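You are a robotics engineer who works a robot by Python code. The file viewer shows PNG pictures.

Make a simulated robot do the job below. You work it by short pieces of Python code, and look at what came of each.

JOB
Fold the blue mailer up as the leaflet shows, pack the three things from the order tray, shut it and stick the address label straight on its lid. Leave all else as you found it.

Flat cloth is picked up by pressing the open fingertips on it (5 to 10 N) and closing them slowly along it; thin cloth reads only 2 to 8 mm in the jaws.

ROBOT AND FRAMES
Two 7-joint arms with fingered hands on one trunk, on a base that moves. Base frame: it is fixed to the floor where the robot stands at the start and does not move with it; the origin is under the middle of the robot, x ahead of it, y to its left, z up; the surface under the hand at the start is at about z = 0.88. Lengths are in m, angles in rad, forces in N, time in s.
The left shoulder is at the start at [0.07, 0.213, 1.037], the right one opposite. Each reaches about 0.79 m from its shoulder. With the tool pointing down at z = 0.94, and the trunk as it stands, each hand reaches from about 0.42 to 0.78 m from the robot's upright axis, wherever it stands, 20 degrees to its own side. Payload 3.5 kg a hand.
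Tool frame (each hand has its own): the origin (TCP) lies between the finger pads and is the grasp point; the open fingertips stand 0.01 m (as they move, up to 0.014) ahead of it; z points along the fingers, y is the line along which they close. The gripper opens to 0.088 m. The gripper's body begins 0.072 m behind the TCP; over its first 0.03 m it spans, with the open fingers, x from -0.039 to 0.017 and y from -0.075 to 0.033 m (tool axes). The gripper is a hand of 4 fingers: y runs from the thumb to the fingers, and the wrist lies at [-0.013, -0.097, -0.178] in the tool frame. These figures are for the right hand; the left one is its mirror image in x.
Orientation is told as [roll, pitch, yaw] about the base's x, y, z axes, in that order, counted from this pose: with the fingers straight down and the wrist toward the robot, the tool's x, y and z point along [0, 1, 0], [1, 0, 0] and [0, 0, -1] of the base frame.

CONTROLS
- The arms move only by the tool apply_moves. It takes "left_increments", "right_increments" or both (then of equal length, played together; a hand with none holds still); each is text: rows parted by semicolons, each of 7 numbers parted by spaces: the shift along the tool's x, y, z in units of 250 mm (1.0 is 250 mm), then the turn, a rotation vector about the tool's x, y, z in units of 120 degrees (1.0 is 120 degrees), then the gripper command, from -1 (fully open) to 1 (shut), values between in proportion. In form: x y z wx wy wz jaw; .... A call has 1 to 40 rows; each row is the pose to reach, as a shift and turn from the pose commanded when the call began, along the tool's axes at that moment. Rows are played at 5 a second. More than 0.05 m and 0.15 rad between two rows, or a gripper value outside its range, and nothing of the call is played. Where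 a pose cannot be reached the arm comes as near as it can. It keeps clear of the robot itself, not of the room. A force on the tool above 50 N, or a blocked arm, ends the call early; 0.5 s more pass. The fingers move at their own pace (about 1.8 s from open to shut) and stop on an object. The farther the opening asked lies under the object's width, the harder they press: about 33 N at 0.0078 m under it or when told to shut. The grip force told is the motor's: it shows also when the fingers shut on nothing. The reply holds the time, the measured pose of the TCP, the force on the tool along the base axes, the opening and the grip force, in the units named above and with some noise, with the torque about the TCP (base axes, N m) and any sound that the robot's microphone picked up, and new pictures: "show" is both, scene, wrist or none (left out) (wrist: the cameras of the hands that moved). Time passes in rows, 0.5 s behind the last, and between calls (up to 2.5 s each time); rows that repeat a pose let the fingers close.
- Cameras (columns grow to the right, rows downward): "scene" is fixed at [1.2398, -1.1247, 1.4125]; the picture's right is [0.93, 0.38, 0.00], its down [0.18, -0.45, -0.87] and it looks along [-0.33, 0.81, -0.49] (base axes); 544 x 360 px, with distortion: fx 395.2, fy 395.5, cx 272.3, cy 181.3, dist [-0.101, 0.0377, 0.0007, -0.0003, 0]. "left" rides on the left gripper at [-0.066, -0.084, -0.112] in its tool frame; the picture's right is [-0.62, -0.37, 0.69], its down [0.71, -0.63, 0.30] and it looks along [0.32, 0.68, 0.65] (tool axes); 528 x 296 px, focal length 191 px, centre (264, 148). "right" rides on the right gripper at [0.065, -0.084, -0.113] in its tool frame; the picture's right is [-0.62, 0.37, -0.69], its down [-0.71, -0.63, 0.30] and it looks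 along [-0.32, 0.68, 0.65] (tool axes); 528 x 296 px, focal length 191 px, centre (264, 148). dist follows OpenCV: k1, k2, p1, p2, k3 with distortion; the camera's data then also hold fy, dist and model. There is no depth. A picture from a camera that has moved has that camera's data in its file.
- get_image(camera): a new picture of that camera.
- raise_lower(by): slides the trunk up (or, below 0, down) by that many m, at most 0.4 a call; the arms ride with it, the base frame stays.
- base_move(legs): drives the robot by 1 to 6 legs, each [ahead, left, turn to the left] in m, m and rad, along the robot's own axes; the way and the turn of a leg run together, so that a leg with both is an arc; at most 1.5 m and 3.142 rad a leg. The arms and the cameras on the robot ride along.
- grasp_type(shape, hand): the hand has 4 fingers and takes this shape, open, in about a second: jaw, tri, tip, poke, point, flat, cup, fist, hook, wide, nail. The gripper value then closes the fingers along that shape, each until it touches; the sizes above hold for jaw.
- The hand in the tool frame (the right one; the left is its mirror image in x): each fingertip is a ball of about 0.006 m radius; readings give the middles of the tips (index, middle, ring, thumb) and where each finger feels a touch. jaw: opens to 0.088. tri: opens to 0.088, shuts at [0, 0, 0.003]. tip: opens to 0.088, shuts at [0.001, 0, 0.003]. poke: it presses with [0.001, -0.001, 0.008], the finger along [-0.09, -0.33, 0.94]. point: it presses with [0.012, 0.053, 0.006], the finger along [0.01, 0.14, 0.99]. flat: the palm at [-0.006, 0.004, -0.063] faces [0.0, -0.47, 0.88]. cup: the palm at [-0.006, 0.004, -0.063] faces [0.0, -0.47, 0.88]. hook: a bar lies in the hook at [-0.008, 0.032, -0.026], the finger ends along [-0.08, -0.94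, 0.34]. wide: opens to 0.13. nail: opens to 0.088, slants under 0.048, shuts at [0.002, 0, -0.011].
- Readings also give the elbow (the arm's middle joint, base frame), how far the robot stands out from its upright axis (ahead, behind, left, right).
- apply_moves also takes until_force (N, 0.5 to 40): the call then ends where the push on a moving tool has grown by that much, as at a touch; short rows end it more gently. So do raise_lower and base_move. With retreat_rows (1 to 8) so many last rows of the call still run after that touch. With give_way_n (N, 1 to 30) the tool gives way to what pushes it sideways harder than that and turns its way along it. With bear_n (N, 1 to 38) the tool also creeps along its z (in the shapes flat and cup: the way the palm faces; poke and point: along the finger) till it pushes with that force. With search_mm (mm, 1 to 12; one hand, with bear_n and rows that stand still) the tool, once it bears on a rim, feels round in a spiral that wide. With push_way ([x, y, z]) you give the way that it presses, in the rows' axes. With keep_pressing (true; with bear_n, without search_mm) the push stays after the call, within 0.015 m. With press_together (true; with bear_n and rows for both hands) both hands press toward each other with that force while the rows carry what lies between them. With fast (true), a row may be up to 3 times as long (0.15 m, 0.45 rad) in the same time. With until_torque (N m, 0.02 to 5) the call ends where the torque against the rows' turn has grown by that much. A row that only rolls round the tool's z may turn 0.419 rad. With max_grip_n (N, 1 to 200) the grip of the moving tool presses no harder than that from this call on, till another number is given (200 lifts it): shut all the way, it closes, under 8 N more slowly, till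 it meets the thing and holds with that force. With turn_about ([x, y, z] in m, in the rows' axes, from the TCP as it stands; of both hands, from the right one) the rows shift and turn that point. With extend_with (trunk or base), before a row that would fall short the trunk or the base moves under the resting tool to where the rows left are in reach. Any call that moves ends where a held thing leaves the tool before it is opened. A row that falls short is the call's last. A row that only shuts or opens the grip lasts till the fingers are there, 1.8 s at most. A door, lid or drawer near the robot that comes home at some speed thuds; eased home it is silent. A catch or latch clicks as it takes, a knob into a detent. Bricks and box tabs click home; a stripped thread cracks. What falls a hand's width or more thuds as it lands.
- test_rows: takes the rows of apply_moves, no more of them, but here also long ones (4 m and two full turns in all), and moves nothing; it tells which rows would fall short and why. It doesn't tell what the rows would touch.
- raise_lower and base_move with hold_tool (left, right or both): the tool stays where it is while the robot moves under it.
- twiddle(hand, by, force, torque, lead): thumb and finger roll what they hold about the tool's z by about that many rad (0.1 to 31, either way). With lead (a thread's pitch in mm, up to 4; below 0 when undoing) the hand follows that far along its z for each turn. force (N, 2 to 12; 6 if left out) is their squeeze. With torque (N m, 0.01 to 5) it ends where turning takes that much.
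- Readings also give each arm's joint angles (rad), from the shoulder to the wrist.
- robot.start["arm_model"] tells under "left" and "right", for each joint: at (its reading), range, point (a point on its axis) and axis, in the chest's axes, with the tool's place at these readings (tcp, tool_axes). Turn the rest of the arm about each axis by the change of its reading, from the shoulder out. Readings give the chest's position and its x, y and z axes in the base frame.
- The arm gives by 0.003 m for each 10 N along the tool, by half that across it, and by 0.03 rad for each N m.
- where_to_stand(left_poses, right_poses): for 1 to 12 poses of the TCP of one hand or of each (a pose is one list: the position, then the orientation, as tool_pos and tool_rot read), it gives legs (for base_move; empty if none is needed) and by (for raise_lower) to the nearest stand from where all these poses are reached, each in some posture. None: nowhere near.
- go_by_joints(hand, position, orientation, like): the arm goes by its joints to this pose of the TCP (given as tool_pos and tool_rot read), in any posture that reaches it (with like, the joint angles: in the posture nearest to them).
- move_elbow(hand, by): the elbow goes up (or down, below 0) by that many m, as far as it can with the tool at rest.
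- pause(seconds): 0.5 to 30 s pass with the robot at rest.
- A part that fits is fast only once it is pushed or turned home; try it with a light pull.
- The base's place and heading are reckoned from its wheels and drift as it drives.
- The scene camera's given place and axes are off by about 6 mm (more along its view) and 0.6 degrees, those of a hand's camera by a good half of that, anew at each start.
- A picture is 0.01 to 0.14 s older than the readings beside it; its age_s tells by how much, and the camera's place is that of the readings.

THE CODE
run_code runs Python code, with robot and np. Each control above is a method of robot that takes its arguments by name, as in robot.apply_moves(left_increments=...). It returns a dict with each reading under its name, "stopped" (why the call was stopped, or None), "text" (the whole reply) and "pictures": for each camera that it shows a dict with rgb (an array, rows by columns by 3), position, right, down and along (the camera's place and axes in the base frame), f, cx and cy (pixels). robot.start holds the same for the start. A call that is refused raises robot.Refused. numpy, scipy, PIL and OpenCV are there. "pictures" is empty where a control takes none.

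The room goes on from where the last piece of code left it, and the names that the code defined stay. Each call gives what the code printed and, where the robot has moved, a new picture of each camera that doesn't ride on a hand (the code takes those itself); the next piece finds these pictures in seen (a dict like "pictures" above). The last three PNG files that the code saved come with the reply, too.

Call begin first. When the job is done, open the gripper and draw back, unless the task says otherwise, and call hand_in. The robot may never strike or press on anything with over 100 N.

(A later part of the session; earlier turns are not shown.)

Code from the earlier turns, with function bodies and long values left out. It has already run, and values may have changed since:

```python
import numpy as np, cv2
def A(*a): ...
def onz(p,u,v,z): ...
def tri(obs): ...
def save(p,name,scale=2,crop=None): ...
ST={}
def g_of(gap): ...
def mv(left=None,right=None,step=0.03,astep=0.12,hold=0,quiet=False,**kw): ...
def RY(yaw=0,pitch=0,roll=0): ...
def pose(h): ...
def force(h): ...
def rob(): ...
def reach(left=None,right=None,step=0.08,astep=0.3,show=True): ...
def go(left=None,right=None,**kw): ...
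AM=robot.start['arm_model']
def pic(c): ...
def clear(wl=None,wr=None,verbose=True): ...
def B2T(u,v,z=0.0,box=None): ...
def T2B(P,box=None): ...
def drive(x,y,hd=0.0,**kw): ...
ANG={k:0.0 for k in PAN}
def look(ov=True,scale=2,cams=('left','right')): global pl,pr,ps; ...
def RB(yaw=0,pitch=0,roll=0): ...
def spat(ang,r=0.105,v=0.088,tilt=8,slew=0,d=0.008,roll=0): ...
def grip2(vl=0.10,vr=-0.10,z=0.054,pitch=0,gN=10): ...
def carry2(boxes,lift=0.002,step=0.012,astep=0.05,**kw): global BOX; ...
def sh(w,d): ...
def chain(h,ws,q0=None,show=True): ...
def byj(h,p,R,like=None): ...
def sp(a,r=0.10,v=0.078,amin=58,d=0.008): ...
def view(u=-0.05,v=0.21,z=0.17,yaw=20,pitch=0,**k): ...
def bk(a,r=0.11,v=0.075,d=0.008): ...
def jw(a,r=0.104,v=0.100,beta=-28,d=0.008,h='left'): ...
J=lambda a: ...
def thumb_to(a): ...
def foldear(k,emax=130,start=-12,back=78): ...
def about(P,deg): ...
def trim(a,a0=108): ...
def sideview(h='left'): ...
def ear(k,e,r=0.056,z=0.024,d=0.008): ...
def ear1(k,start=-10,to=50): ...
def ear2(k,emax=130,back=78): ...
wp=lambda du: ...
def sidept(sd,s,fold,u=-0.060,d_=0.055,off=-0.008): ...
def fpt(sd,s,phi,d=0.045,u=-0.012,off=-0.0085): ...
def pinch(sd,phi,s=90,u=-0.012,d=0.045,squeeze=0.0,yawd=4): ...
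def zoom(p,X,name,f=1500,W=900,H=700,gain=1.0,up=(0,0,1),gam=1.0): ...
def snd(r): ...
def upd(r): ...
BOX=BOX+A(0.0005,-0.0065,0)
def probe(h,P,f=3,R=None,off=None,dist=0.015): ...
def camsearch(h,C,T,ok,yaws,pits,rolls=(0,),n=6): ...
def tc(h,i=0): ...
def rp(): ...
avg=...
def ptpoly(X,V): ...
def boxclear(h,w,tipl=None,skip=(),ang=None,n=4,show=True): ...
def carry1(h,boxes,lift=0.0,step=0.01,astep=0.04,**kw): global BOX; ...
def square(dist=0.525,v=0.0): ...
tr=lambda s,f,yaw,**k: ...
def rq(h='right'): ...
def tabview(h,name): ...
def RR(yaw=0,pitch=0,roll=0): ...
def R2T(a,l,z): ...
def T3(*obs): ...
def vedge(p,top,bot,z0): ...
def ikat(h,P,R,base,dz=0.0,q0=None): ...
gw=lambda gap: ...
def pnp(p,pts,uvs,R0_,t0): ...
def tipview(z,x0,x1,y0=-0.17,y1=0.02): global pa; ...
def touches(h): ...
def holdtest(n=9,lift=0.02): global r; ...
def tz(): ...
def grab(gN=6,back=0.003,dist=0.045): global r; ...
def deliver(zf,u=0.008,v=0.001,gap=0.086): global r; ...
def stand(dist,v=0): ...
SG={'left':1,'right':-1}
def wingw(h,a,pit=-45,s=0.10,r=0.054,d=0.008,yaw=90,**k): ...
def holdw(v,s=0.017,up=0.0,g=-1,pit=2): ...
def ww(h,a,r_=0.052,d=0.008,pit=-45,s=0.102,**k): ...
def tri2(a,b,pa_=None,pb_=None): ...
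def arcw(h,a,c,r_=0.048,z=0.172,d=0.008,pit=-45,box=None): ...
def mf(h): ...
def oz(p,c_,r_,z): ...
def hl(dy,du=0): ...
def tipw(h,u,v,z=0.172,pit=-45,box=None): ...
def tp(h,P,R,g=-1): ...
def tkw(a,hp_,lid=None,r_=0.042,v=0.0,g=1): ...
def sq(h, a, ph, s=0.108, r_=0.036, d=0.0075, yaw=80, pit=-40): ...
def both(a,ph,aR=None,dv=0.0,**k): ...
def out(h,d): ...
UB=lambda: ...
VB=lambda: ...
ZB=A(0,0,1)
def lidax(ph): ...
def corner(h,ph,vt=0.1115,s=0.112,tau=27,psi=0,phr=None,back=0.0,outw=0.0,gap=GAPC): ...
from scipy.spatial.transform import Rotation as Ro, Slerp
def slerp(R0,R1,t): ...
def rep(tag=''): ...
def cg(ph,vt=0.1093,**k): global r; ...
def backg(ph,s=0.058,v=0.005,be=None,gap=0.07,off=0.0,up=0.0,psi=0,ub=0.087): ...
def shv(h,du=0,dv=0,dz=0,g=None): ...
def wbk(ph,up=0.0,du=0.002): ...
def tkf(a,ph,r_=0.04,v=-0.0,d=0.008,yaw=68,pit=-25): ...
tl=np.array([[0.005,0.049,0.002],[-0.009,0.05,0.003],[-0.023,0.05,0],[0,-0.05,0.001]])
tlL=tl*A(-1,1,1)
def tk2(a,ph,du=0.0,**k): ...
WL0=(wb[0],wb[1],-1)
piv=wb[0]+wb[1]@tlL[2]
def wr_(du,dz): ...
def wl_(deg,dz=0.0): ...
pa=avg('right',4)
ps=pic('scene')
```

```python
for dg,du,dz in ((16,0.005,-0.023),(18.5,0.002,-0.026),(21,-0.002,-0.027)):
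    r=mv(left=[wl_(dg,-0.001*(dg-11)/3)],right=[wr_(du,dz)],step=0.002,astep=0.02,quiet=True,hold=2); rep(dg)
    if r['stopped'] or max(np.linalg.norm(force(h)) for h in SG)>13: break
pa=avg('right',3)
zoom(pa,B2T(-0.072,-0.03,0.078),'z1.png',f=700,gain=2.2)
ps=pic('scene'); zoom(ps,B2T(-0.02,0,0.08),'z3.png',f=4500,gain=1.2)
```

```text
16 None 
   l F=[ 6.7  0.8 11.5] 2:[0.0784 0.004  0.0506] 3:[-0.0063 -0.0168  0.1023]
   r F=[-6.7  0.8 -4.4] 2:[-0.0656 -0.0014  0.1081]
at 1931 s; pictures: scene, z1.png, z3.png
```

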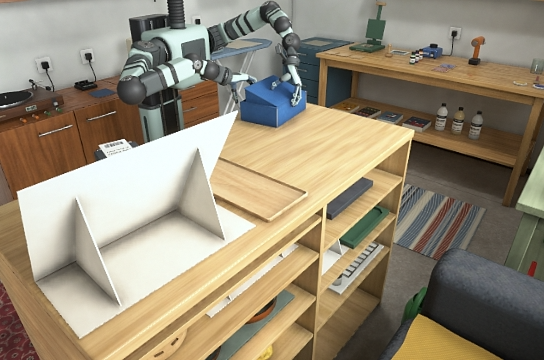

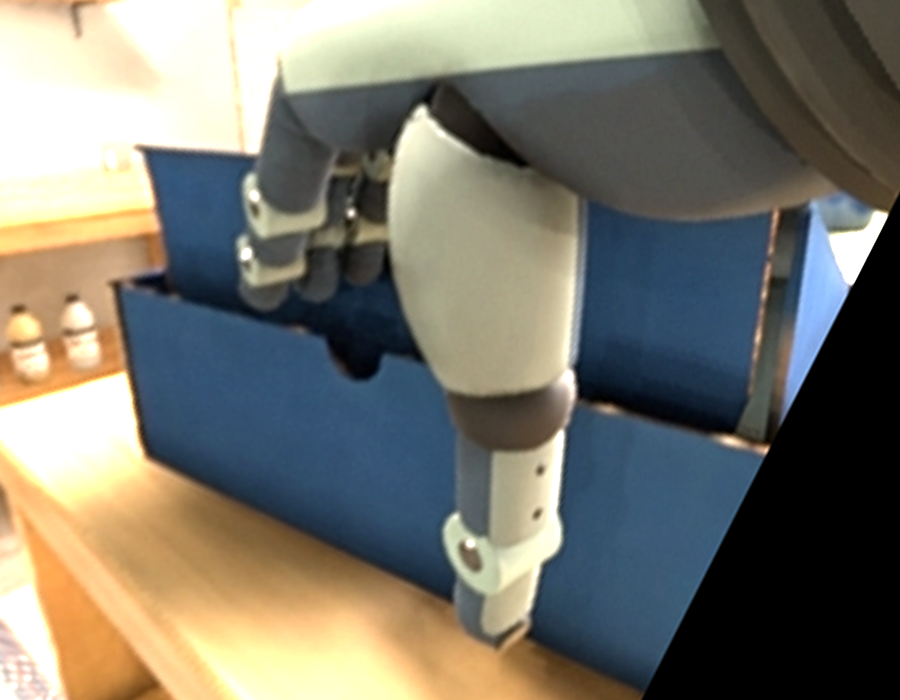

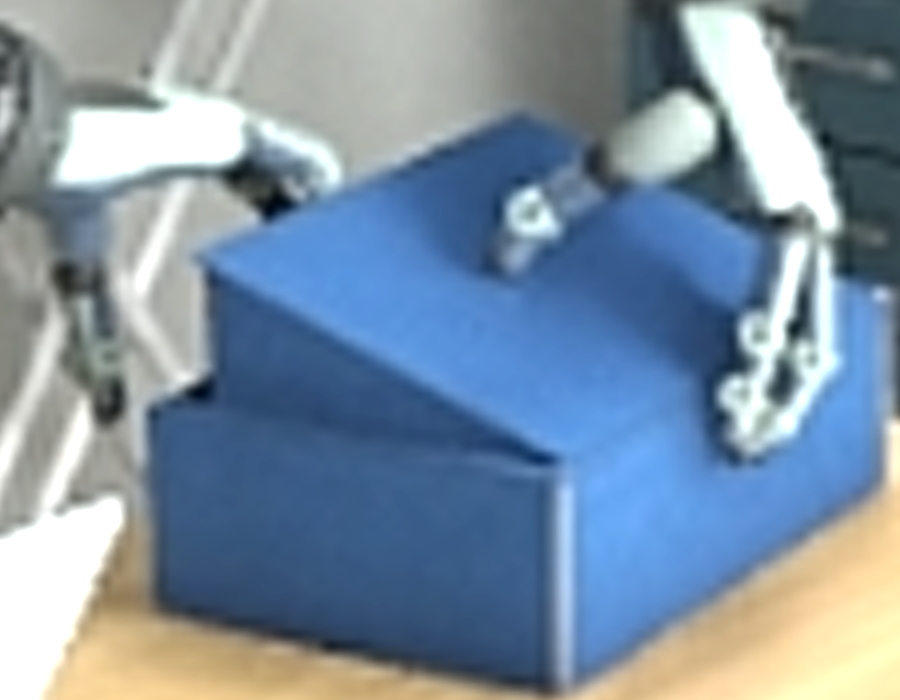

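```python
r=mv(right=[wr_(-0.003,-0.023),wr_(-0.02,-0.018)],step=0.003,quiet=True,hold=2); rep('off')
pa=avg('right',3)
zoom(pa,B2T(-0.072,-0.03,0.078),'z1.png',f=700,gain=2.2)
ps=pic('scene'); zoom(ps,B2T(-0.02,0,0.08),'z3.png',f=4500,gain=1.2)
```

```text
off None 
   l F=[1.3 0.6 3.2] 2:[0.078  0.0023 0.0462] 3:[-0.0069 -0.0162  0.0963]
   r F=[-0.1 -0.5 -0.8]
at 1936 s; pictures: scene, z1.png, z3.png
```

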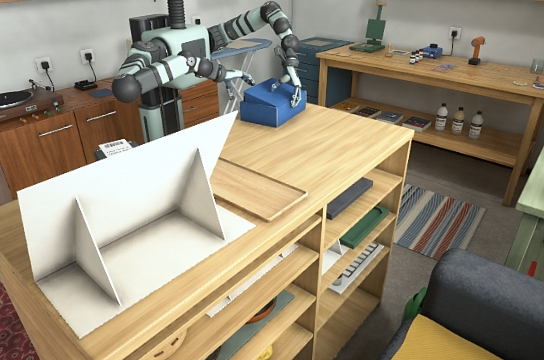

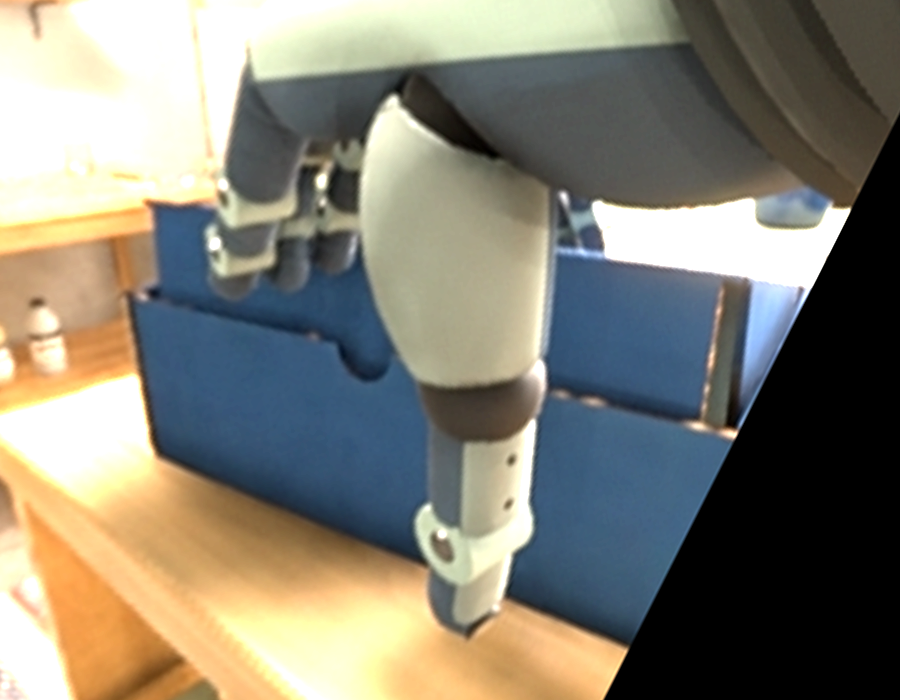

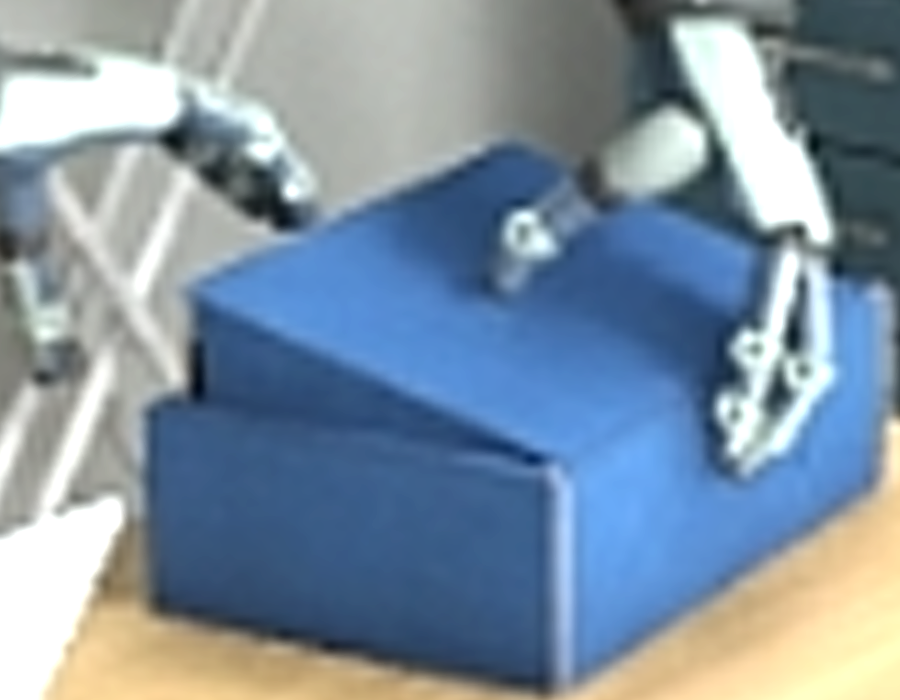

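```python
p,R=pose('left')
r=mv(left=[(p+UB()*0.005+ZB*0.008,R,-1),(p+UB()*0.008+ZB*0.05,R,-1)],step=0.005,quiet=True); rep('left up')
if r['stopped']:
    r=mv(left=[(p+UB()*0.008+ZB*0.05,R,-1)],step=0.005,quiet=True); rep('left up2')
go(left=[(B2T(0.03,0.12,0.19),slerp(R,RB(-60,-20,0),0.5),-1),(B2T(-0.03,0.25,0.17),RB(-62,-30,0),-1)],quiet=True)
p,R=pose('right')
Rp=RB(90,0,0)
wpress=(B2T(-0.052,0,0.15),Rp,-1)
boxclear('right',wpress,tipl=tl,ang=dict(ANG,lid=72,tk=95))
go(right=[(p-UB()*0.01+ZB*0.06,R,-1),(B2T(-0.075,-0.01,0.165),slerp(R,Rp,0.7),-1),wpress],quiet=True,hold=1)
look(ov=False)
```

```text
left up None 
   l F=[-0.2 -0.6 -0.3] 
   r F=[-0.4  0.2 -0.5] 
right ik 0.000 [(0.018, 'f0b', 'lid'), (0.018, 'f0b', 'tk'), (0.018, 'th2', 'lid'), (0.018, 'th2', 'tk')]
at 1949 s; pictures: scene, left.png, right.png
```

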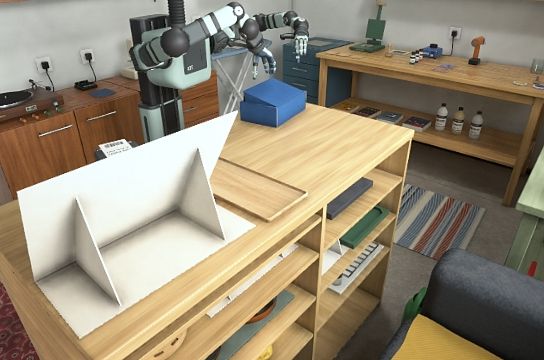

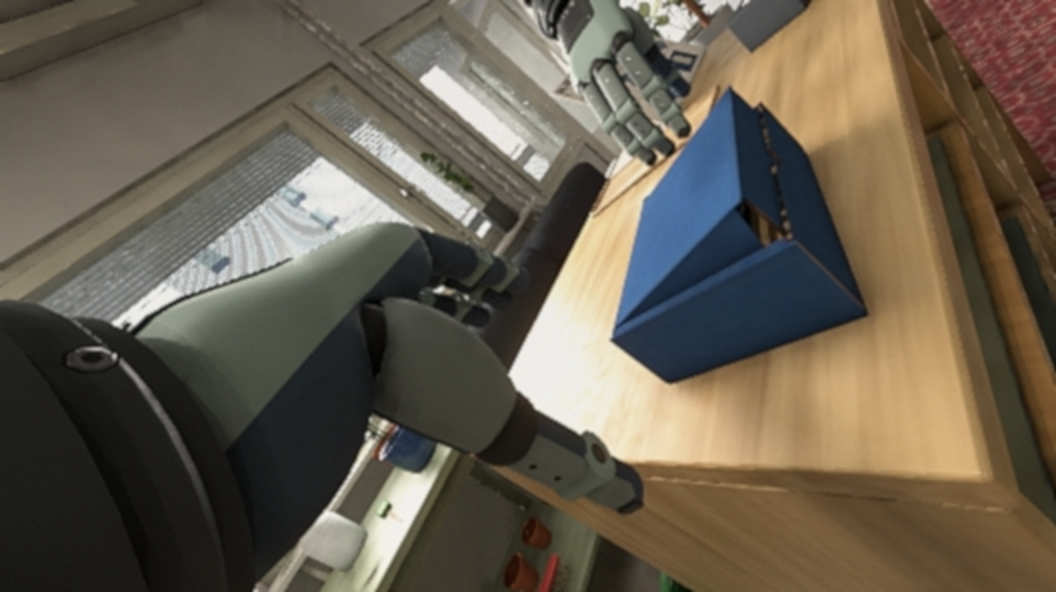

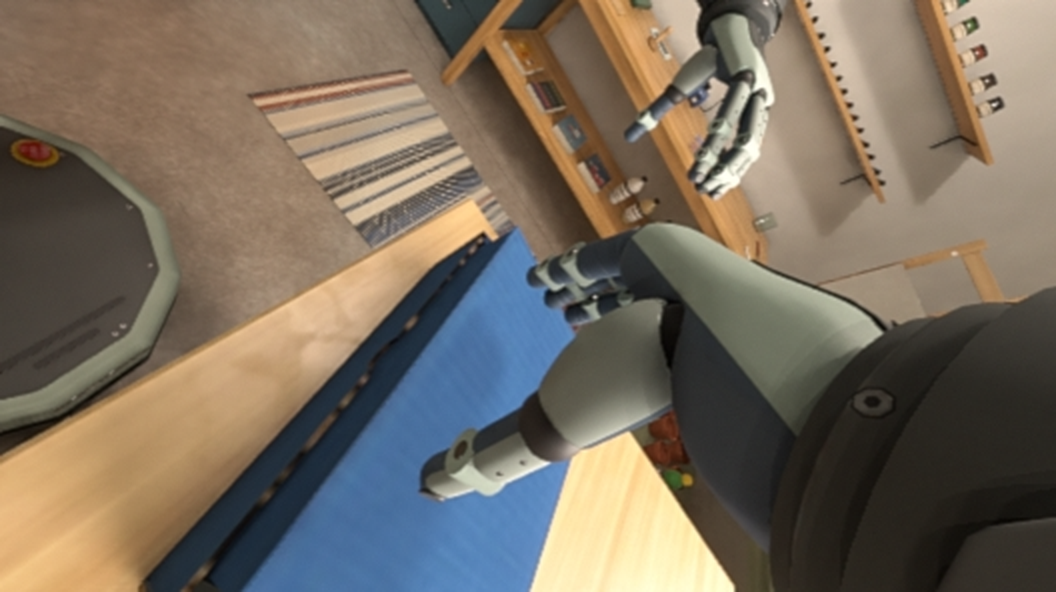

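```python
r=mv(right=[(B2T(-0.052,0,0.125),Rp,-1)],step=0.01,quiet=True); rep(0.125)
for z,u in ((0.11,-0.054),(0.098,-0.056),(0.09,-0.057),(0.084,-0.057),(0.080,-0.057)):
    r=mv(right=[(B2T(u,0,z),Rp,-1)],step=0.002,quiet=True,until_force=8,hold=1); rep((z,round(T2B(pose('right')[0])[2],4)))
    if r['stopped'] or force('right')[2]>9: break
look(ov=False)
```

```text
0.125 None 
   l F=[ 0.9  1.5 -0.5] 
   r F=[ 0.4 -0.4 -0.5] 
(0.11, np.float64(0.1112)) None 
   l F=[ 0.   0.6 -0.1] 
   r F=[ 0.3 -0.3  1.3] 0:[-0.0586  0.0507  0.1037] 1:[-0.0473  0.0547  0.1013]
(0.098, np.float64(0.0974)) None 
   l F=[0.2 0.3 0.3] 
   r F=[-0.   1.4  3.5] 0:[-0.0629  0.0482  0.0896] 1:[-0.0507  0.0545  0.0882]
(0.09, np.float64(0.0896)) None 
   l F=[-0.4 -0.7  0.5] 
   r F=[-1.1 -0.4  2.6] 1:[-0.054   0.0494  0.0794]
(0.084, np.float64(0.0854)) None 
   l F=[ 0.3  0.3 -0.9] 
   r F=[ 0.1 -0.2  2.6] 1:[-0.0494  0.0532  0.0761]
(0.08, np.float64(0.0805)) None 
   l F=[ 0.2  0.1 -0.1] 
   r F=[ 0.6 -0.3  5.7] 1:[-0.0445  0.0516  0.0719]
at 1960 s; pictures: scene, left.png, right.png
```

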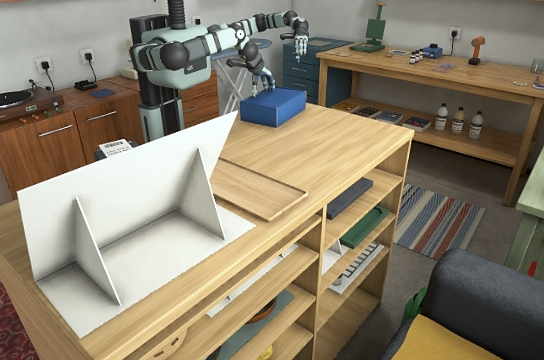

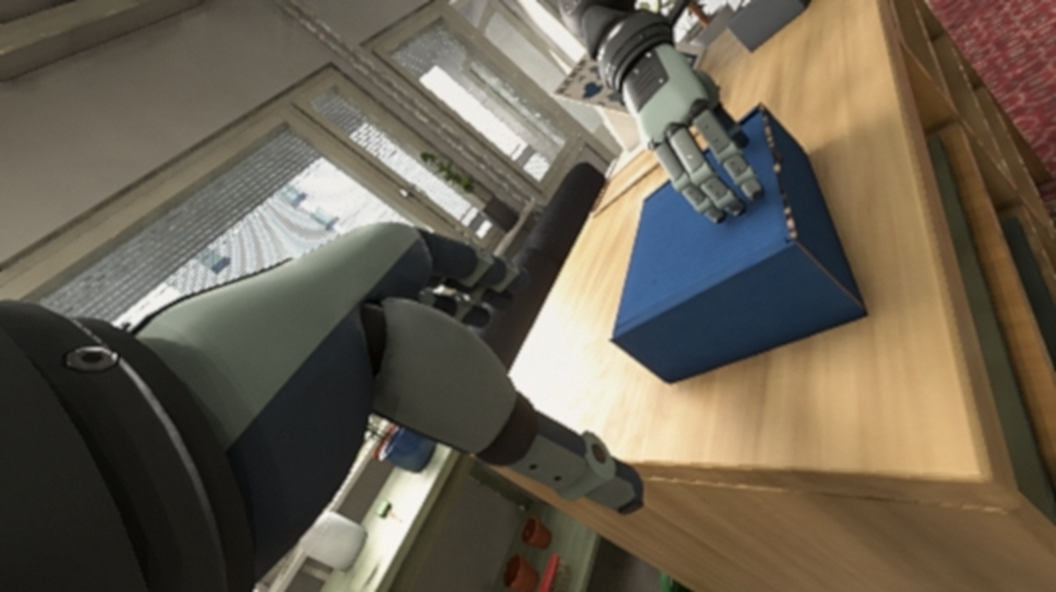

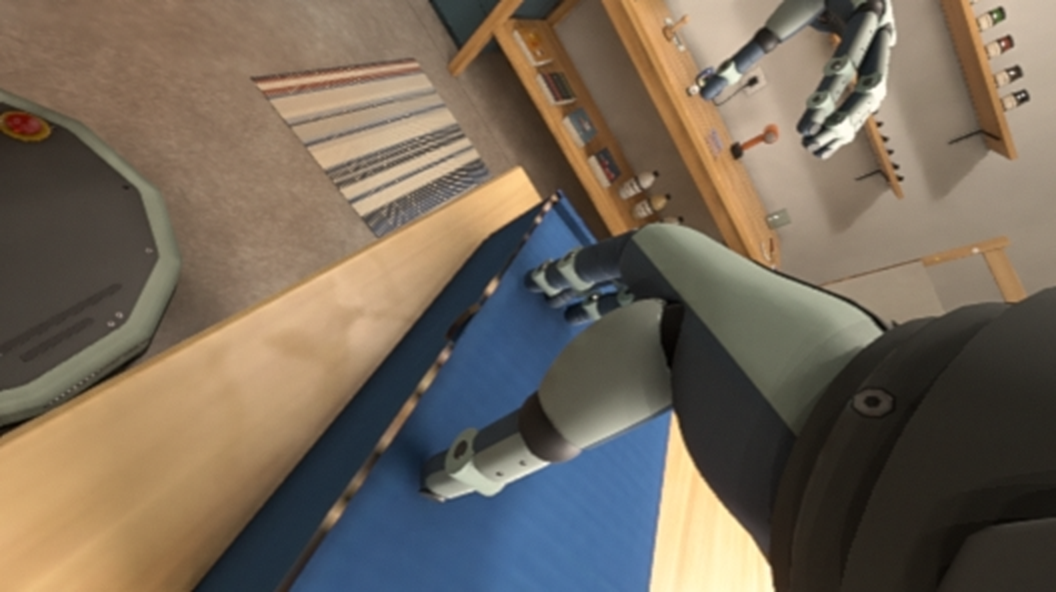

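```python
r=mv(right=[(B2T(-0.057,0,0.077),Rp,-1)],step=0.001,quiet=True,until_force=5,hold=1); rep(round(T2B(pose('right')[0])[2],4))
r=robot.pause(seconds=4); upd(r); rep('held')
r=mv(right=[(B2T(-0.057,0,0.092),Rp,-1),(B2T(-0.057,0,0.14),Rp,-1)],step=0.006,quiet=True); rep('up')
r=robot.pause(seconds=5); upd(r)
look(ov=False)
pa=avg('left',3); zoom(pa,B2T(-0.04,0.06,0.075),'z1.png',f=900,gain=1.6)
```

```text
0.0798 None 
   l F=[ 0.3  0.1 -0.5] 
   r F=[0.  0.4 9.2] 1:[-0.0462  0.0521  0.0721]
held None 
   l F=[ 0.1 -0.2 -0.2] 
   r F=[-1.8 -3.9 11.1] 1:[-0.0454  0.0517  0.0709]
up None 
   l F=[ 0.3 -0.1 -0.8] 
   r F=[ 0.6 -0.2 -0.5]
at 1976 s; pictures: scene, left.png, right.png, z1.png
```

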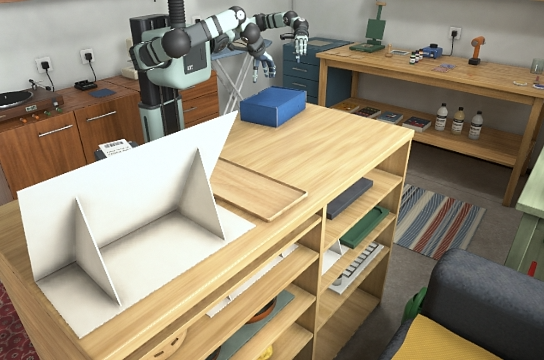

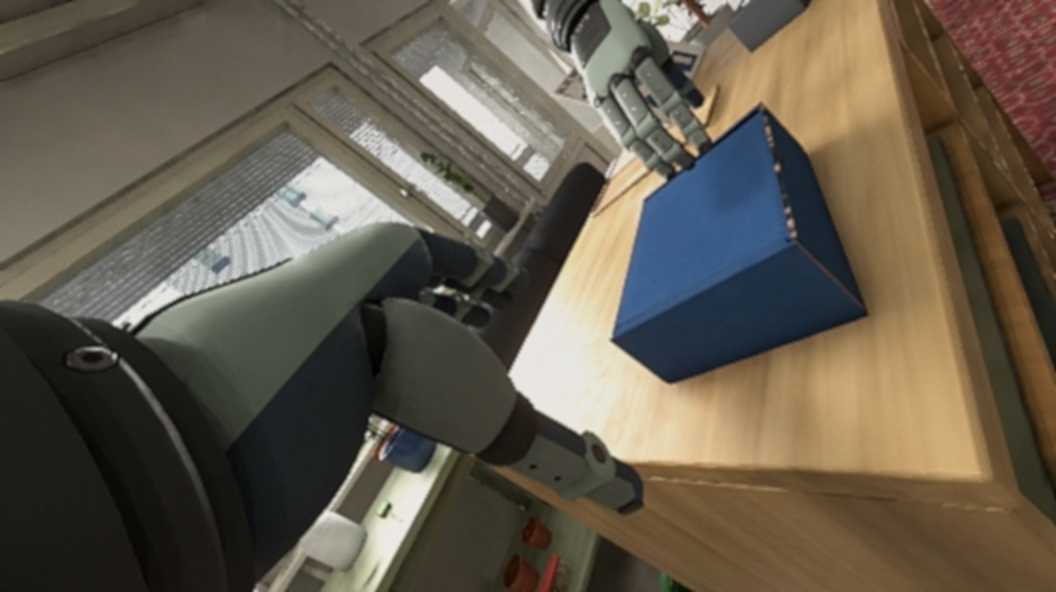

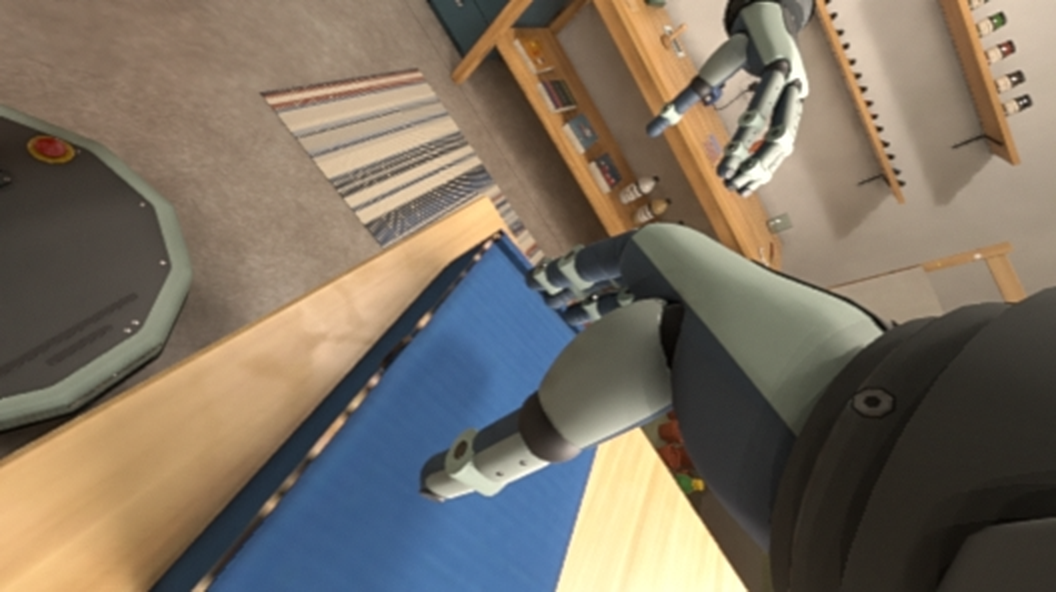

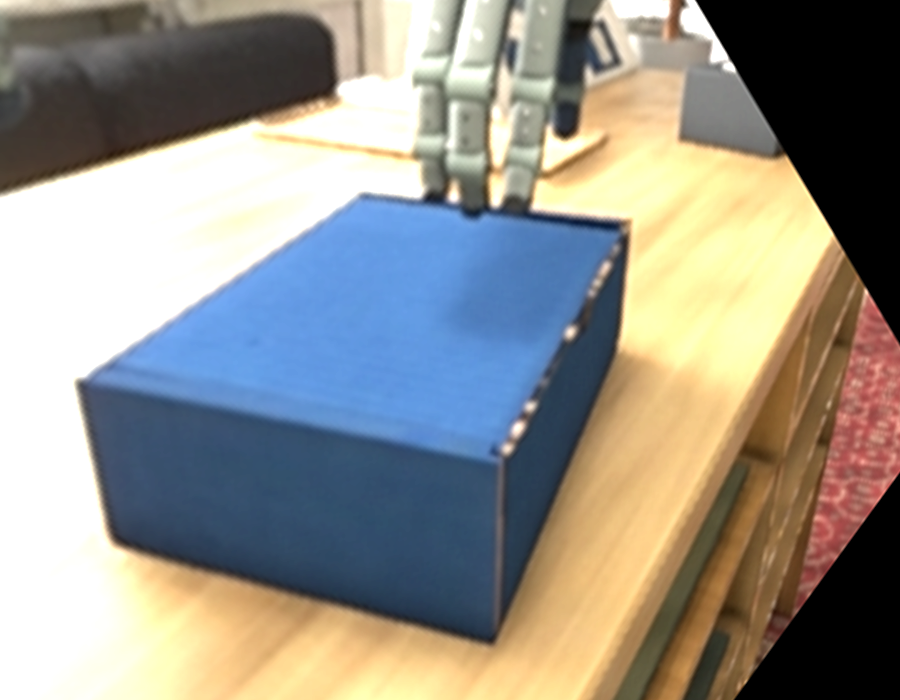

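```python
ANG.update(lid=93,tk=90,wL=90,wR=90)
go(right=[(B2T(-0.05,-0.08,0.2),RB(60,-5,0),-1),(R2T(0.48,-0.2,1.12),RR(20,-10,0),-1)],left=[(R2T(0.48,0.24,1.12),RR(-25,-10,0),-1)],quiet=True)
BOXc=BOX.copy()
drive(0.07,-0.08,0.0)
print(rob())
look(ov=False)
```

```text
drive None [ 0.0753 -0.0915 -1.3065]
[ 0.0753 -0.0915 -1.3065]
at 1987 s; pictures: scene, left.png, right.png
```

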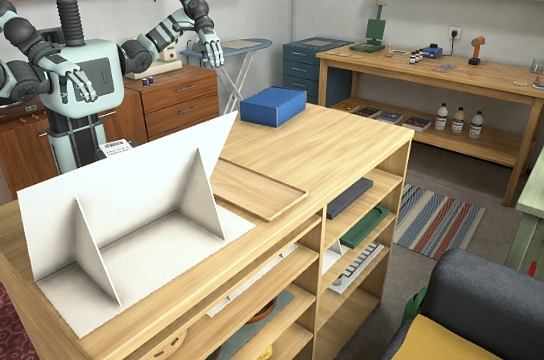

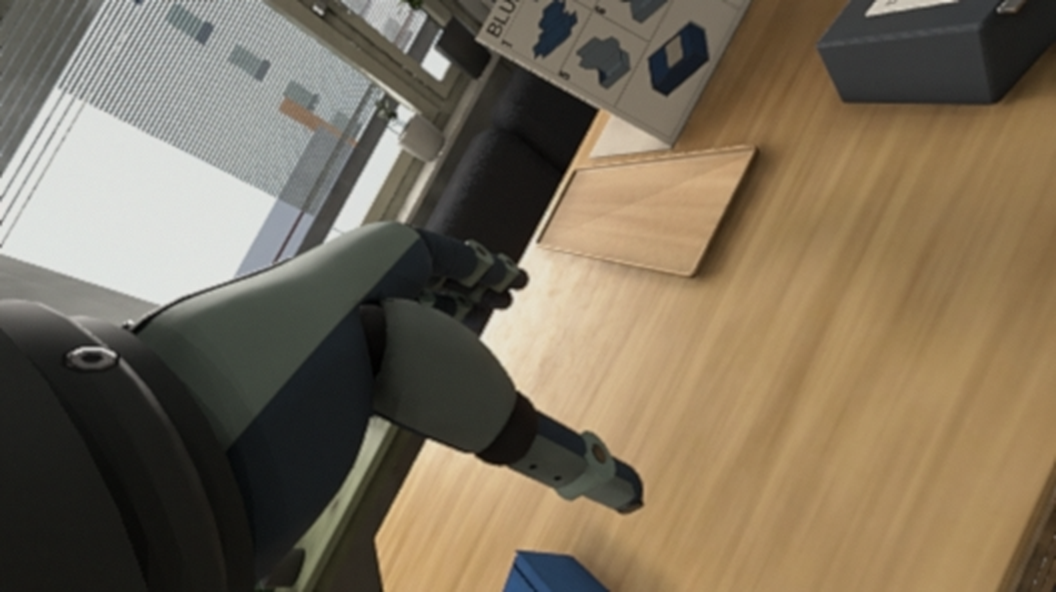

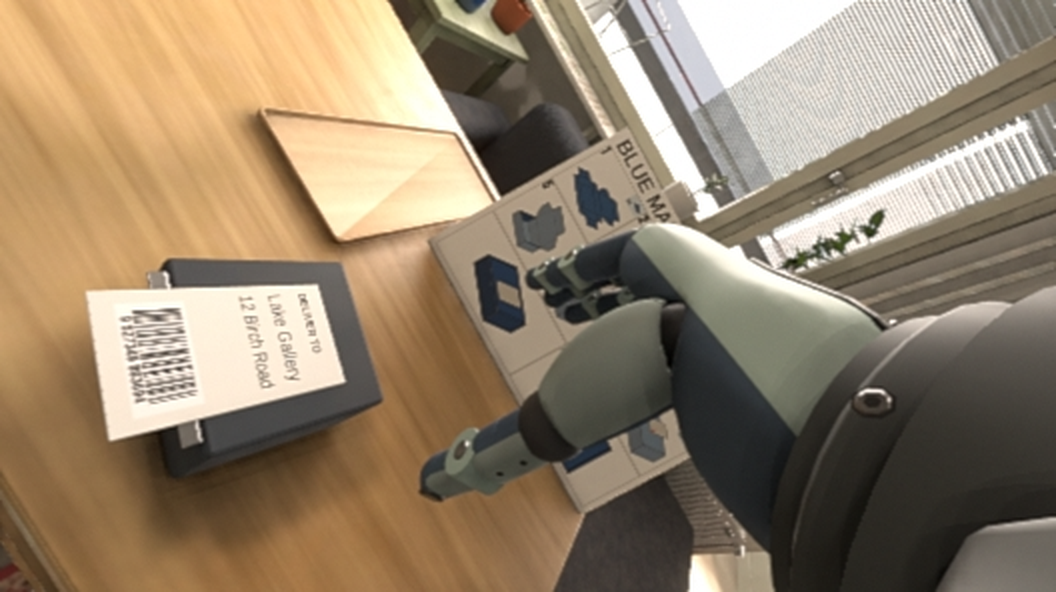

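```python
pr0=avg('right',3)
go(left=[(A(0.56,0.02,1.07),RY(-60,-10,0),-1),(A(0.58,-0.05,1.06),RY(-70,-8,0),-1)],right=[(A(0.56,-0.36,1.13),RY(20,-10,0),-1),(A(0.58,-0.38,1.1),RY(45,-8,0),-1)],quiet=True,hold=2)
pl=avg('left',3); pr=avg('right',3)
save(pl,'left.png'); save(pr,'right.png')
```

```text
at 1992 s; pictures: scene, left.png, right.png
```

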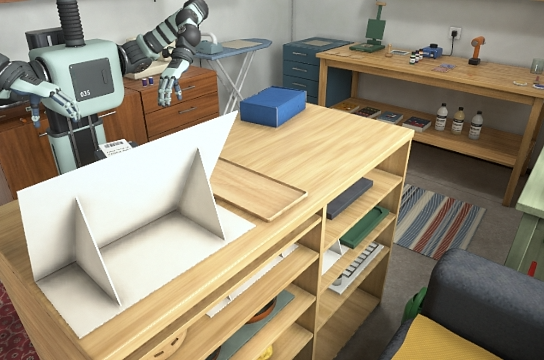

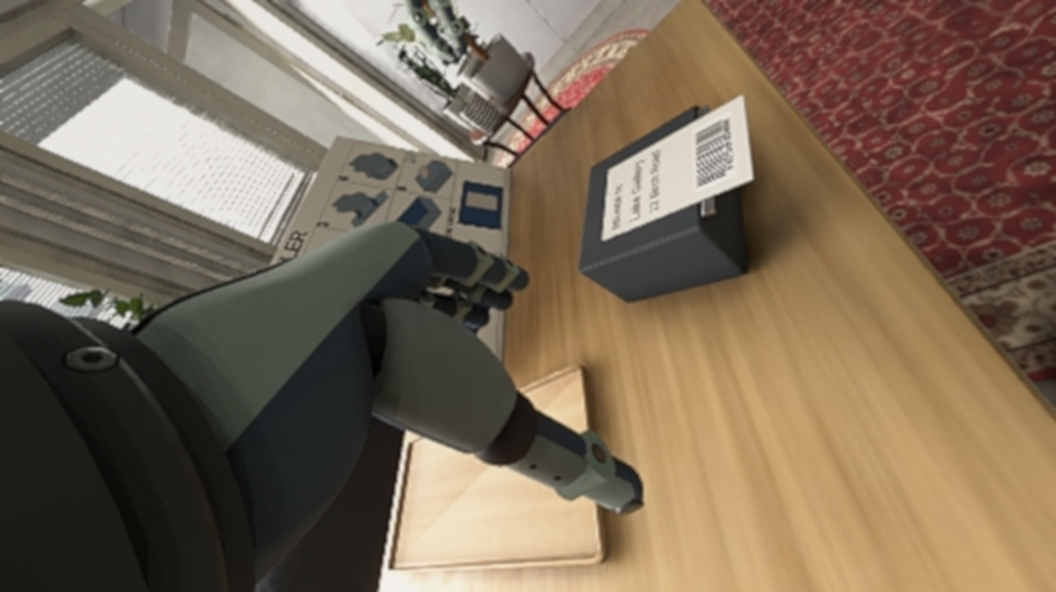

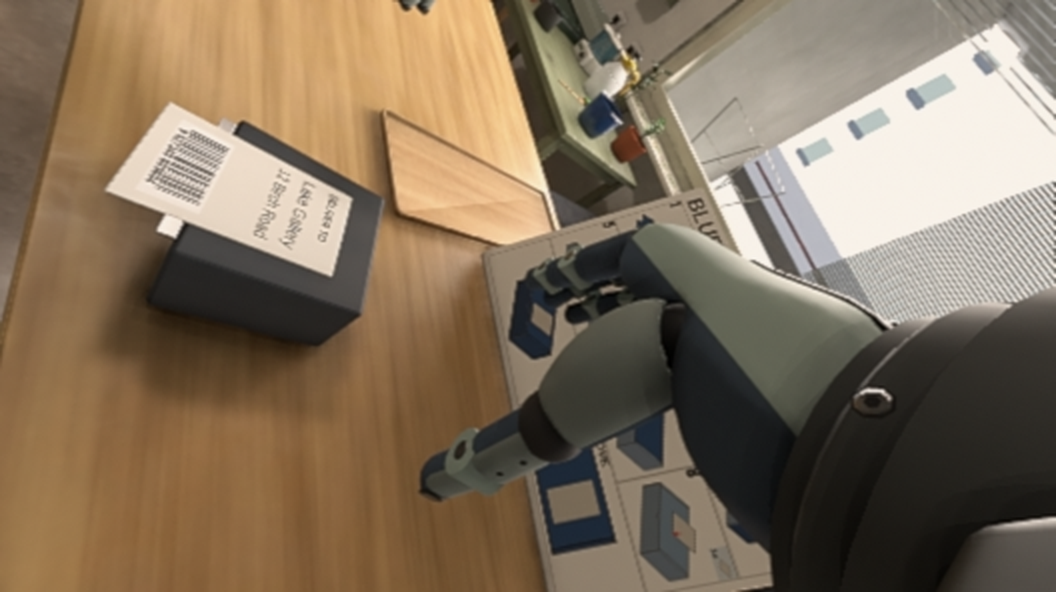

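```python
def t3(*o):
    x,res=tri([(p,c/2,r_/2) for p,c,r_ in o]); return x,np.round(np.abs(res).max(),1)
L={}
L['NL']=t3((pr0,88,291),(pl,753,180),(pr,171,102))
L['NR']=t3((pr0,110,440),(pl,743,95),(pr,106,190))
L['FR']=t3((pr0,345,380),(pl,608,168),(pr,331,276))
L['FL']=t3((pr0,318,285),(pl,602,241),(pr,352,197))
D={}
D['tNL']=t3((pr0,168,260),(pl,700,228),(pr,240,121))
D['tFL']=t3((pr0,342,263),(pl,581,271),(pr,384,200))
D['tFR']=t3((pr0,382,400),(pl,591,169),(pr,361,313))
D['tNR']=t3((pr0,205,450),(pl,697,106),(pr,186,224))
D['barL']=t3((pr0,148,275),(pl,716,212),(pr,224,119))
D['barR']=t3((pr0,183,449),(pr,157,231))
for k,v in list(L.items())+list(D.items()): print(k,v)
Lc={k:v[0] for k,v in L.items()}
print(np.linalg.norm(Lc['NL']-Lc['NR']),np.linalg.norm(Lc['FL']-Lc['FR']),np.linalg.norm(Lc['NL']-Lc['FL']),np.linalg.norm(Lc['NR']-Lc['FR']))
d=(Lc['FL']+Lc['FR']-Lc['NL']-Lc['NR']); print(np.degrees(np.arctan2(d[1],d[0])),np.degrees(np.arctan2(d[2],np.hypot(d[0],d[1]))))
X,res=t3((pl,484,203),(pr,574,502)); print(X,res)
zoom(pr,X+A(0,0,0.03),'z1.png',f=900,gain=1.5)
zoom(pr0,(Lc['NL']+Lc['FR'])/2,'z2.png',f=1200,gain=1.0)
```

```text
NL (array([ 0.495 , -0.1704,  0.9535]), np.float64(2.3))
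NR (array([ 0.4723, -0.2432,  0.9535]), np.float64(1.6))
FR (array([ 0.5806, -0.277 ,  0.9556]), np.float64(1.0))
FL (array([ 0.6042, -0.204 ,  0.954 ]), np.float64(1.1))
tNL (array([ 0.5325, -0.1619,  0.9506]), np.float64(1.7))
tFL (array([ 0.6348, -0.1931,  0.95  ]), np.float64(1.7))
tFR (array([ 0.6004, -0.3032,  0.9507]), np.float64(0.6))
tNR (array([ 0.499 , -0.2641,  0.9593]), np.float64(5.3))
barL (array([ 0.5212, -0.167 ,  0.9507]), np.float64(1.4))
barR (array([ 0.4917, -0.2635,  0.9553]), np.float64(0.1))
0.0762671295723913 0.07676927003469625 0.11424741232162654 0.11348002434844696
-17.226330207743352 0.6459167225930275
[ 0.8308 -0.498   0.9155] 1.4
at 1992 s; pictures: z1.png, z2.png
```

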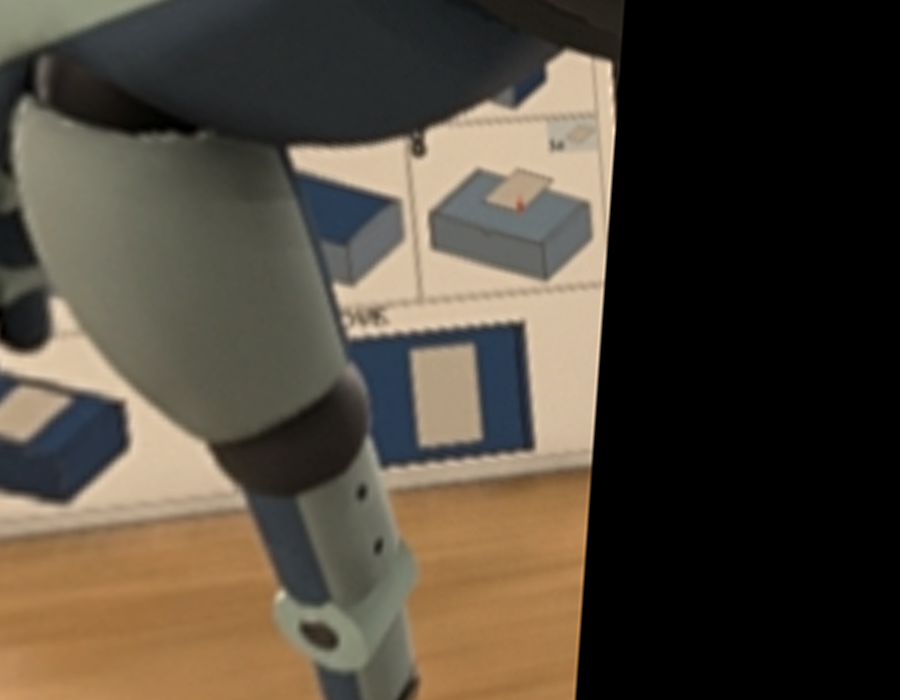

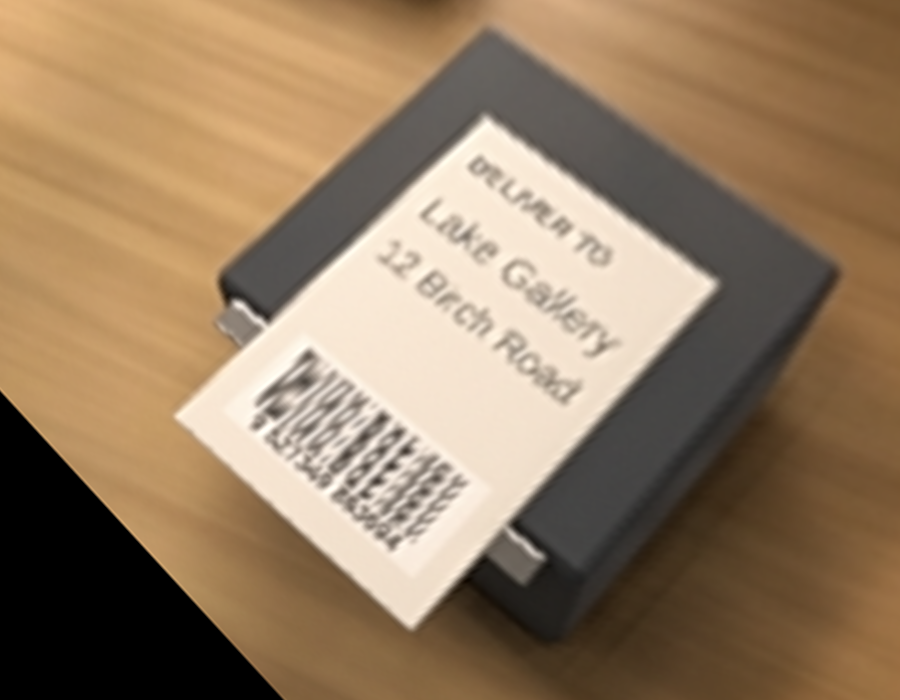

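```python
LY=-17.2; ld=A(np.cos(np.radians(LY)),np.sin(np.radians(LY)),0); ll=A(-ld[1],ld[0],0)
LN=(Lc['NL']+Lc['NR'])/2; LN[2]=0.9537
print(LN,(D['barL'][0]-LN)@ld,(D['barR'][0]-LN)@ld,(D['tNL'][0]-LN)@ld)
# table edge in present odometry
for p_,c_,r_ in ((pl,760,62),(pl,1030,385),(pr,60,130),(pr,20,280)): print(onz(p_,c_/2,r_/2,0.881).round(3))
def pinchw(h='right',ins=0.011,pit=-82,back=0.0,up=0.0,g=-1,lat=None):
    R=RY(LY,pit,0); lat=(0.005 if h=='right' else -0.005) if lat is None else lat
    P=LN+ld*(ins-back)+ll*lat+A(0,0,up)
    return (P-R@A(0,-0.002,0.003),R,g)
w=pinchw(); print(w[0])
res=[]
for x in (-0.2,-0.15,-0.1,-0.05,0.0):
  for y in (-0.1,0.0,0.1,0.2):
    for hd in (-30,-17,0):
      for dz in (-0.08,0.0,0.08):
        q,e=ikat('right',w[0],w[1],(x,y,hd),dz)
        if e<1e-4:
            rg=np.array(AM['right']['range']); m=np.minimum(q-rg[:,0],rg[:,1]-q).min()
            res.append((round(m,2),x,y,hd,dz,q.round(2).tolist()))
res.sort(reverse=True)
for x in res[:12]: print(x)
```

```text
[ 0.4837 -0.2068  0.9537] 0.024142784671980735 0.024460557806433577 0.0333871086148461
[ 0.44  -0.362  0.881]
[ 0.452 -0.041  0.881]
[ 0.453 -0.156  0.881]
[ 0.448 -0.264  0.881]
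[ 0.4931 -0.2044  0.9561]
(np.float64(0.63), -0.15, 0.2, -30, -0.08, [1.46, 0.23, 1.33, 0.97, -0.83, 0.5, -1.8])
(np.float64(0.63), -0.2, 0.2, -17, -0.08, [1.45, 0.45, 1.36, 0.99, -0.84, 0.51, -1.81])
(np.float64(0.56), -0.1, 0.2, -30, -0.08, [1.39, 0.42, 1.45, 1.32, -0.91, 0.52, -2.05])
(np.float64(0.54), -0.15, 0.2, -17, -0.08, [1.39, 0.63, 1.45, 1.33, -0.93, 0.55, -2.04])
(np.float64(0.53), -0.15, 0.2, -30, 0.0, [1.24, 0.13, 1.42, 0.76, -0.94, 0.31, -1.86])
(np.float64(0.51), -0.05, 0.2, -30, -0.08, [1.31, 0.57, 1.53, 1.6, -0.96, 0.53, -2.23])
(np.float64(0.5), -0.2, 0.2, -17, 0.0, [1.28, 0.34, 1.31, 0.75, -0.97, 0.44, -1.75])
(np.float64(0.5), -0.2, 0.1, -17, -0.08, [1.49, 0.3, 1.24, 1.09, -0.96, 0.75, -1.95])
(np.float64(0.45), -0.1, 0.2, -30, 0.08, [0.96, 0.21, 1.68, 0.91, -1.02, 0.07, -2.12])
(np.float64(0.45), -0.1, 0.2, -30, 0.0, [1.2, 0.34, 1.48, 1.17, -1.02, 0.36, -2.09])
(np.float64(0.45), -0.2, 0.2, 0, -0.08, [1.56, 0.97, 1.14, 1.38, -1.02, 0.67, -1.9])
(np.float64(0.44), -0.1, 0.2, -17, -0.08, [1.36, 0.78, 1.45, 1.6, -1.02, 0.59, -2.19])
at 1992 s; pictures: none, as the robot has not moved
```

```python
ps=pic('scene')
for c_,r_,z in ((5,202,0.0),(5,202,0.1),(140,91,0.8),(218,72,0.8),(140,91,0.9),(218,72,0.9),(5,123,0.85),(232,115,0.0)): print(c_,r_,z,onz(ps,c_,r_,z).round(2))
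print(ST['stands out'])
rg=np.array(AM['right']['range']); rgl=np.array(AM['left']['range'])
def marg(h,w,b,dz):
    q,e=ikat(h,w[0],w[1],b,dz); g_=rg if h=='right' else rgl
    return round(float(np.minimum(q-g_[:,0],g_[:,1]-q).min()),2) if e<1e-4 else -1
for b in ((-0.10,0.12,-17),(-0.05,0.12,-25),(-0.05,0.17,-30),(0.0,0.2,-35),(0.03,0.2,-40)):
    print(b,[marg('right',w,b,dz) for dz in (-0.08,0,0.08)])
# placing: robot at dist d from the box centre, bearing ang relative to box axis
def standb(d,ang,lat=0.0):
    a=np.radians(BOX[2]+ang); c=B2T(0,-0.02)[:2]; f=A(np.cos(a),np.sin(a),0)[:2]; l=A(-np.sin(a),np.cos(a),0)[:2]
    p=c-f*d+l*lat; return (p[0],p[1],BOX[2]+ang)
wpl=(B2T(-0.044,-0.015,0.11),RB(0,-72,0)); wtk=(B2T(0.04,-0.02,0.083),RB(-90,0,0)); wtk2=(B2T(0.04,-0.02,0.083),RB(-60,0,0))
for ang in (0,-20,-35):
  for d in (0.58,0.63,0.68):
    for lat in (0.0,0.1):
        b=standb(d,ang,lat)
        print(ang,d,lat,np.round(b,2),[(marg('right',wpl,b,dz),marg('left',wtk2,b,dz)) for dz in (0,0.08)])
```

```text
5 202 0.0 [-1.32 -0.16  0.  ]
5 202 0.1 [-1.12 -0.2   0.1 ]
140 91 0.8 [-0.37  0.46  0.8 ]
218 72 0.8 [-0.34  1.01  0.8 ]
140 91 0.9 [-0.06  0.27  0.9 ]
218 72 0.9 [-0.03  0.73  0.9 ]
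5 123 0.85 [-0.3  -0.26  0.85]
232 115 0.0 [-1.3   2.06  0.  ]
[0.574, 0.265, 0.445, 0.521]
(-0.1, 0.12, -17) [0.22, 0.23, 0.21]
(-0.05, 0.12, -25) [0.26, 0.25, 0.28]
(-0.05, 0.17, -30) [0.4, 0.31, 0.34]
(0.0, 0.2, -35) [0.49, 0.42, 0.4]
(0.03, 0.2, -40) [0.52, 0.44, 0.43]
0 0.58 0.0 [0.02 0.31 8.42] [(0.1, 0.5), (-1, 0.55)]
0 0.58 0.1 [0.01 0.41 8.42] [(0.15, 0.18), (-1, 0.24)]
0 0.63 0.0 [-0.03  0.3   8.42] [(0.27, 0.27), (0.18, 0.34)]
0 0.63 0.1 [-0.04  0.4   8.42] [(0.31, -1), (0.17, -1)]
0 0.68 0.0 [-0.08  0.3   8.42] [(0.44, -1), (0.36, -1)]
0 0.68 0.1 [-0.09  0.39  8.42] [(0.47, -1), (0.18, -1)]
-20 0.58 0.0 [  0.03   0.51 -11.58] [(0.23, 0.56), (0.25, 0.61)]
-20 0.58 0.1 [  0.05   0.61 -11.58] [(0.25, 0.25), (0.33, 0.3)]
-20 0.63 0.0 [ -0.02   0.52 -11.58] [(0.45, 0.38), (0.41, 0.45)]
-20 0.63 0.1 [ -0.     0.62 -11.58] [(0.46, -1), (0.44, 0.09)]
-20 0.68 0.0 [ -0.07   0.53 -11.58] [(0.59, -1), (0.51, -1)]
-20 0.68 0.1 [ -0.05   0.63 -11.58] [(0.67, -1), (0.55, -1)]
-35 0.58 0.0 [  0.08   0.65 -26.58] [(0.39, 0.56), (0.52, 0.6)]
-35 0.58 0.1 [  0.12   0.74 -26.58] [(0.37, 0.24), (0.5, 0.29)]
-35 0.63 0.0 [  0.03   0.68 -26.58] [(0.6, 0.4), (0.66, 0.47)]
-35 0.63 0.1 [  0.08   0.77 -26.58] [(0.58, -1), (0.64, 0.11)]
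-35 0.68 0.0 [ -0.01   0.7  -26.58] [(0.83, 0.18), (0.75, 0.23)]
-35 0.68 0.1 [  0.03   0.79 -26.58] [(0.81, -1), (0.74, -1)]
at 1994 s; pictures: none, as the robot has not moved
```

```python
go(left=[(R2T(0.5,0.18,1.12),RR(-40,-10,0),-1)],right=[(R2T(0.48,-0.25,1.12),RR(20,-20,0),-1)],quiet=True)
drive(0.0,0.2,-35)
print(rob())
g1=g_of(0.03)
wpre=pinchw(back=0.09,up=0.02,g=g1)
wmid=(pose('right')[0]*0.4+wpre[0]*0.6+A(0,0,0.04),slerp(pose('right')[1],wpre[1],0.7),g1)
wlv=(A(0.53,-0.03,1.06),RY(-75,-5,0),-1)
clear(wlv,wpre); clear(wlv,pinchw())
print(reach(left=[wlv],right=[wmid,wpre]))
print(reach(right=[wmid,wpre,pinchw(g=g1),pinchw(up=0.05,back=0.03,g=g1)]))
```

```text
drive None [ -0.0022   0.2101 -34.7673]
[ -0.0022   0.2101 -34.7673]
left ik err 0.0000 q [ 2.33  0.58  1.02  1.6   0.71 -0.34 -1.03] lowest 0.208 th1
right ik err 0.0150 q [ 2.06 -0.27  0.03  2.    0.    1.98  0.12] lowest -0.018 wrist
hand-hand [(np.float64(0.145), 'f0b', 'f0b'), (np.float64(0.155), 'f0a', 'f0b'), (np.float64(0.156), 'f0b', 'f1b')]
left ik err 0.0000 q [ 2.33  0.58  1.02  1.6   0.71 -0.34 -1.03] lowest 0.208 th1
right ik err 0.0000 q [ 1.02  0.45  1.4   1.39 -1.22  0.24 -2.22] lowest -0.089 fore
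hand-hand [(np.float64(0.126), 'f0b', 'f0b'), (np.float64(0.127), 'f0b', 'f0a'), (np.float64(0.133), 'f1b', 'f0b')]
True
True
at 2002 s; pictures: scene
```

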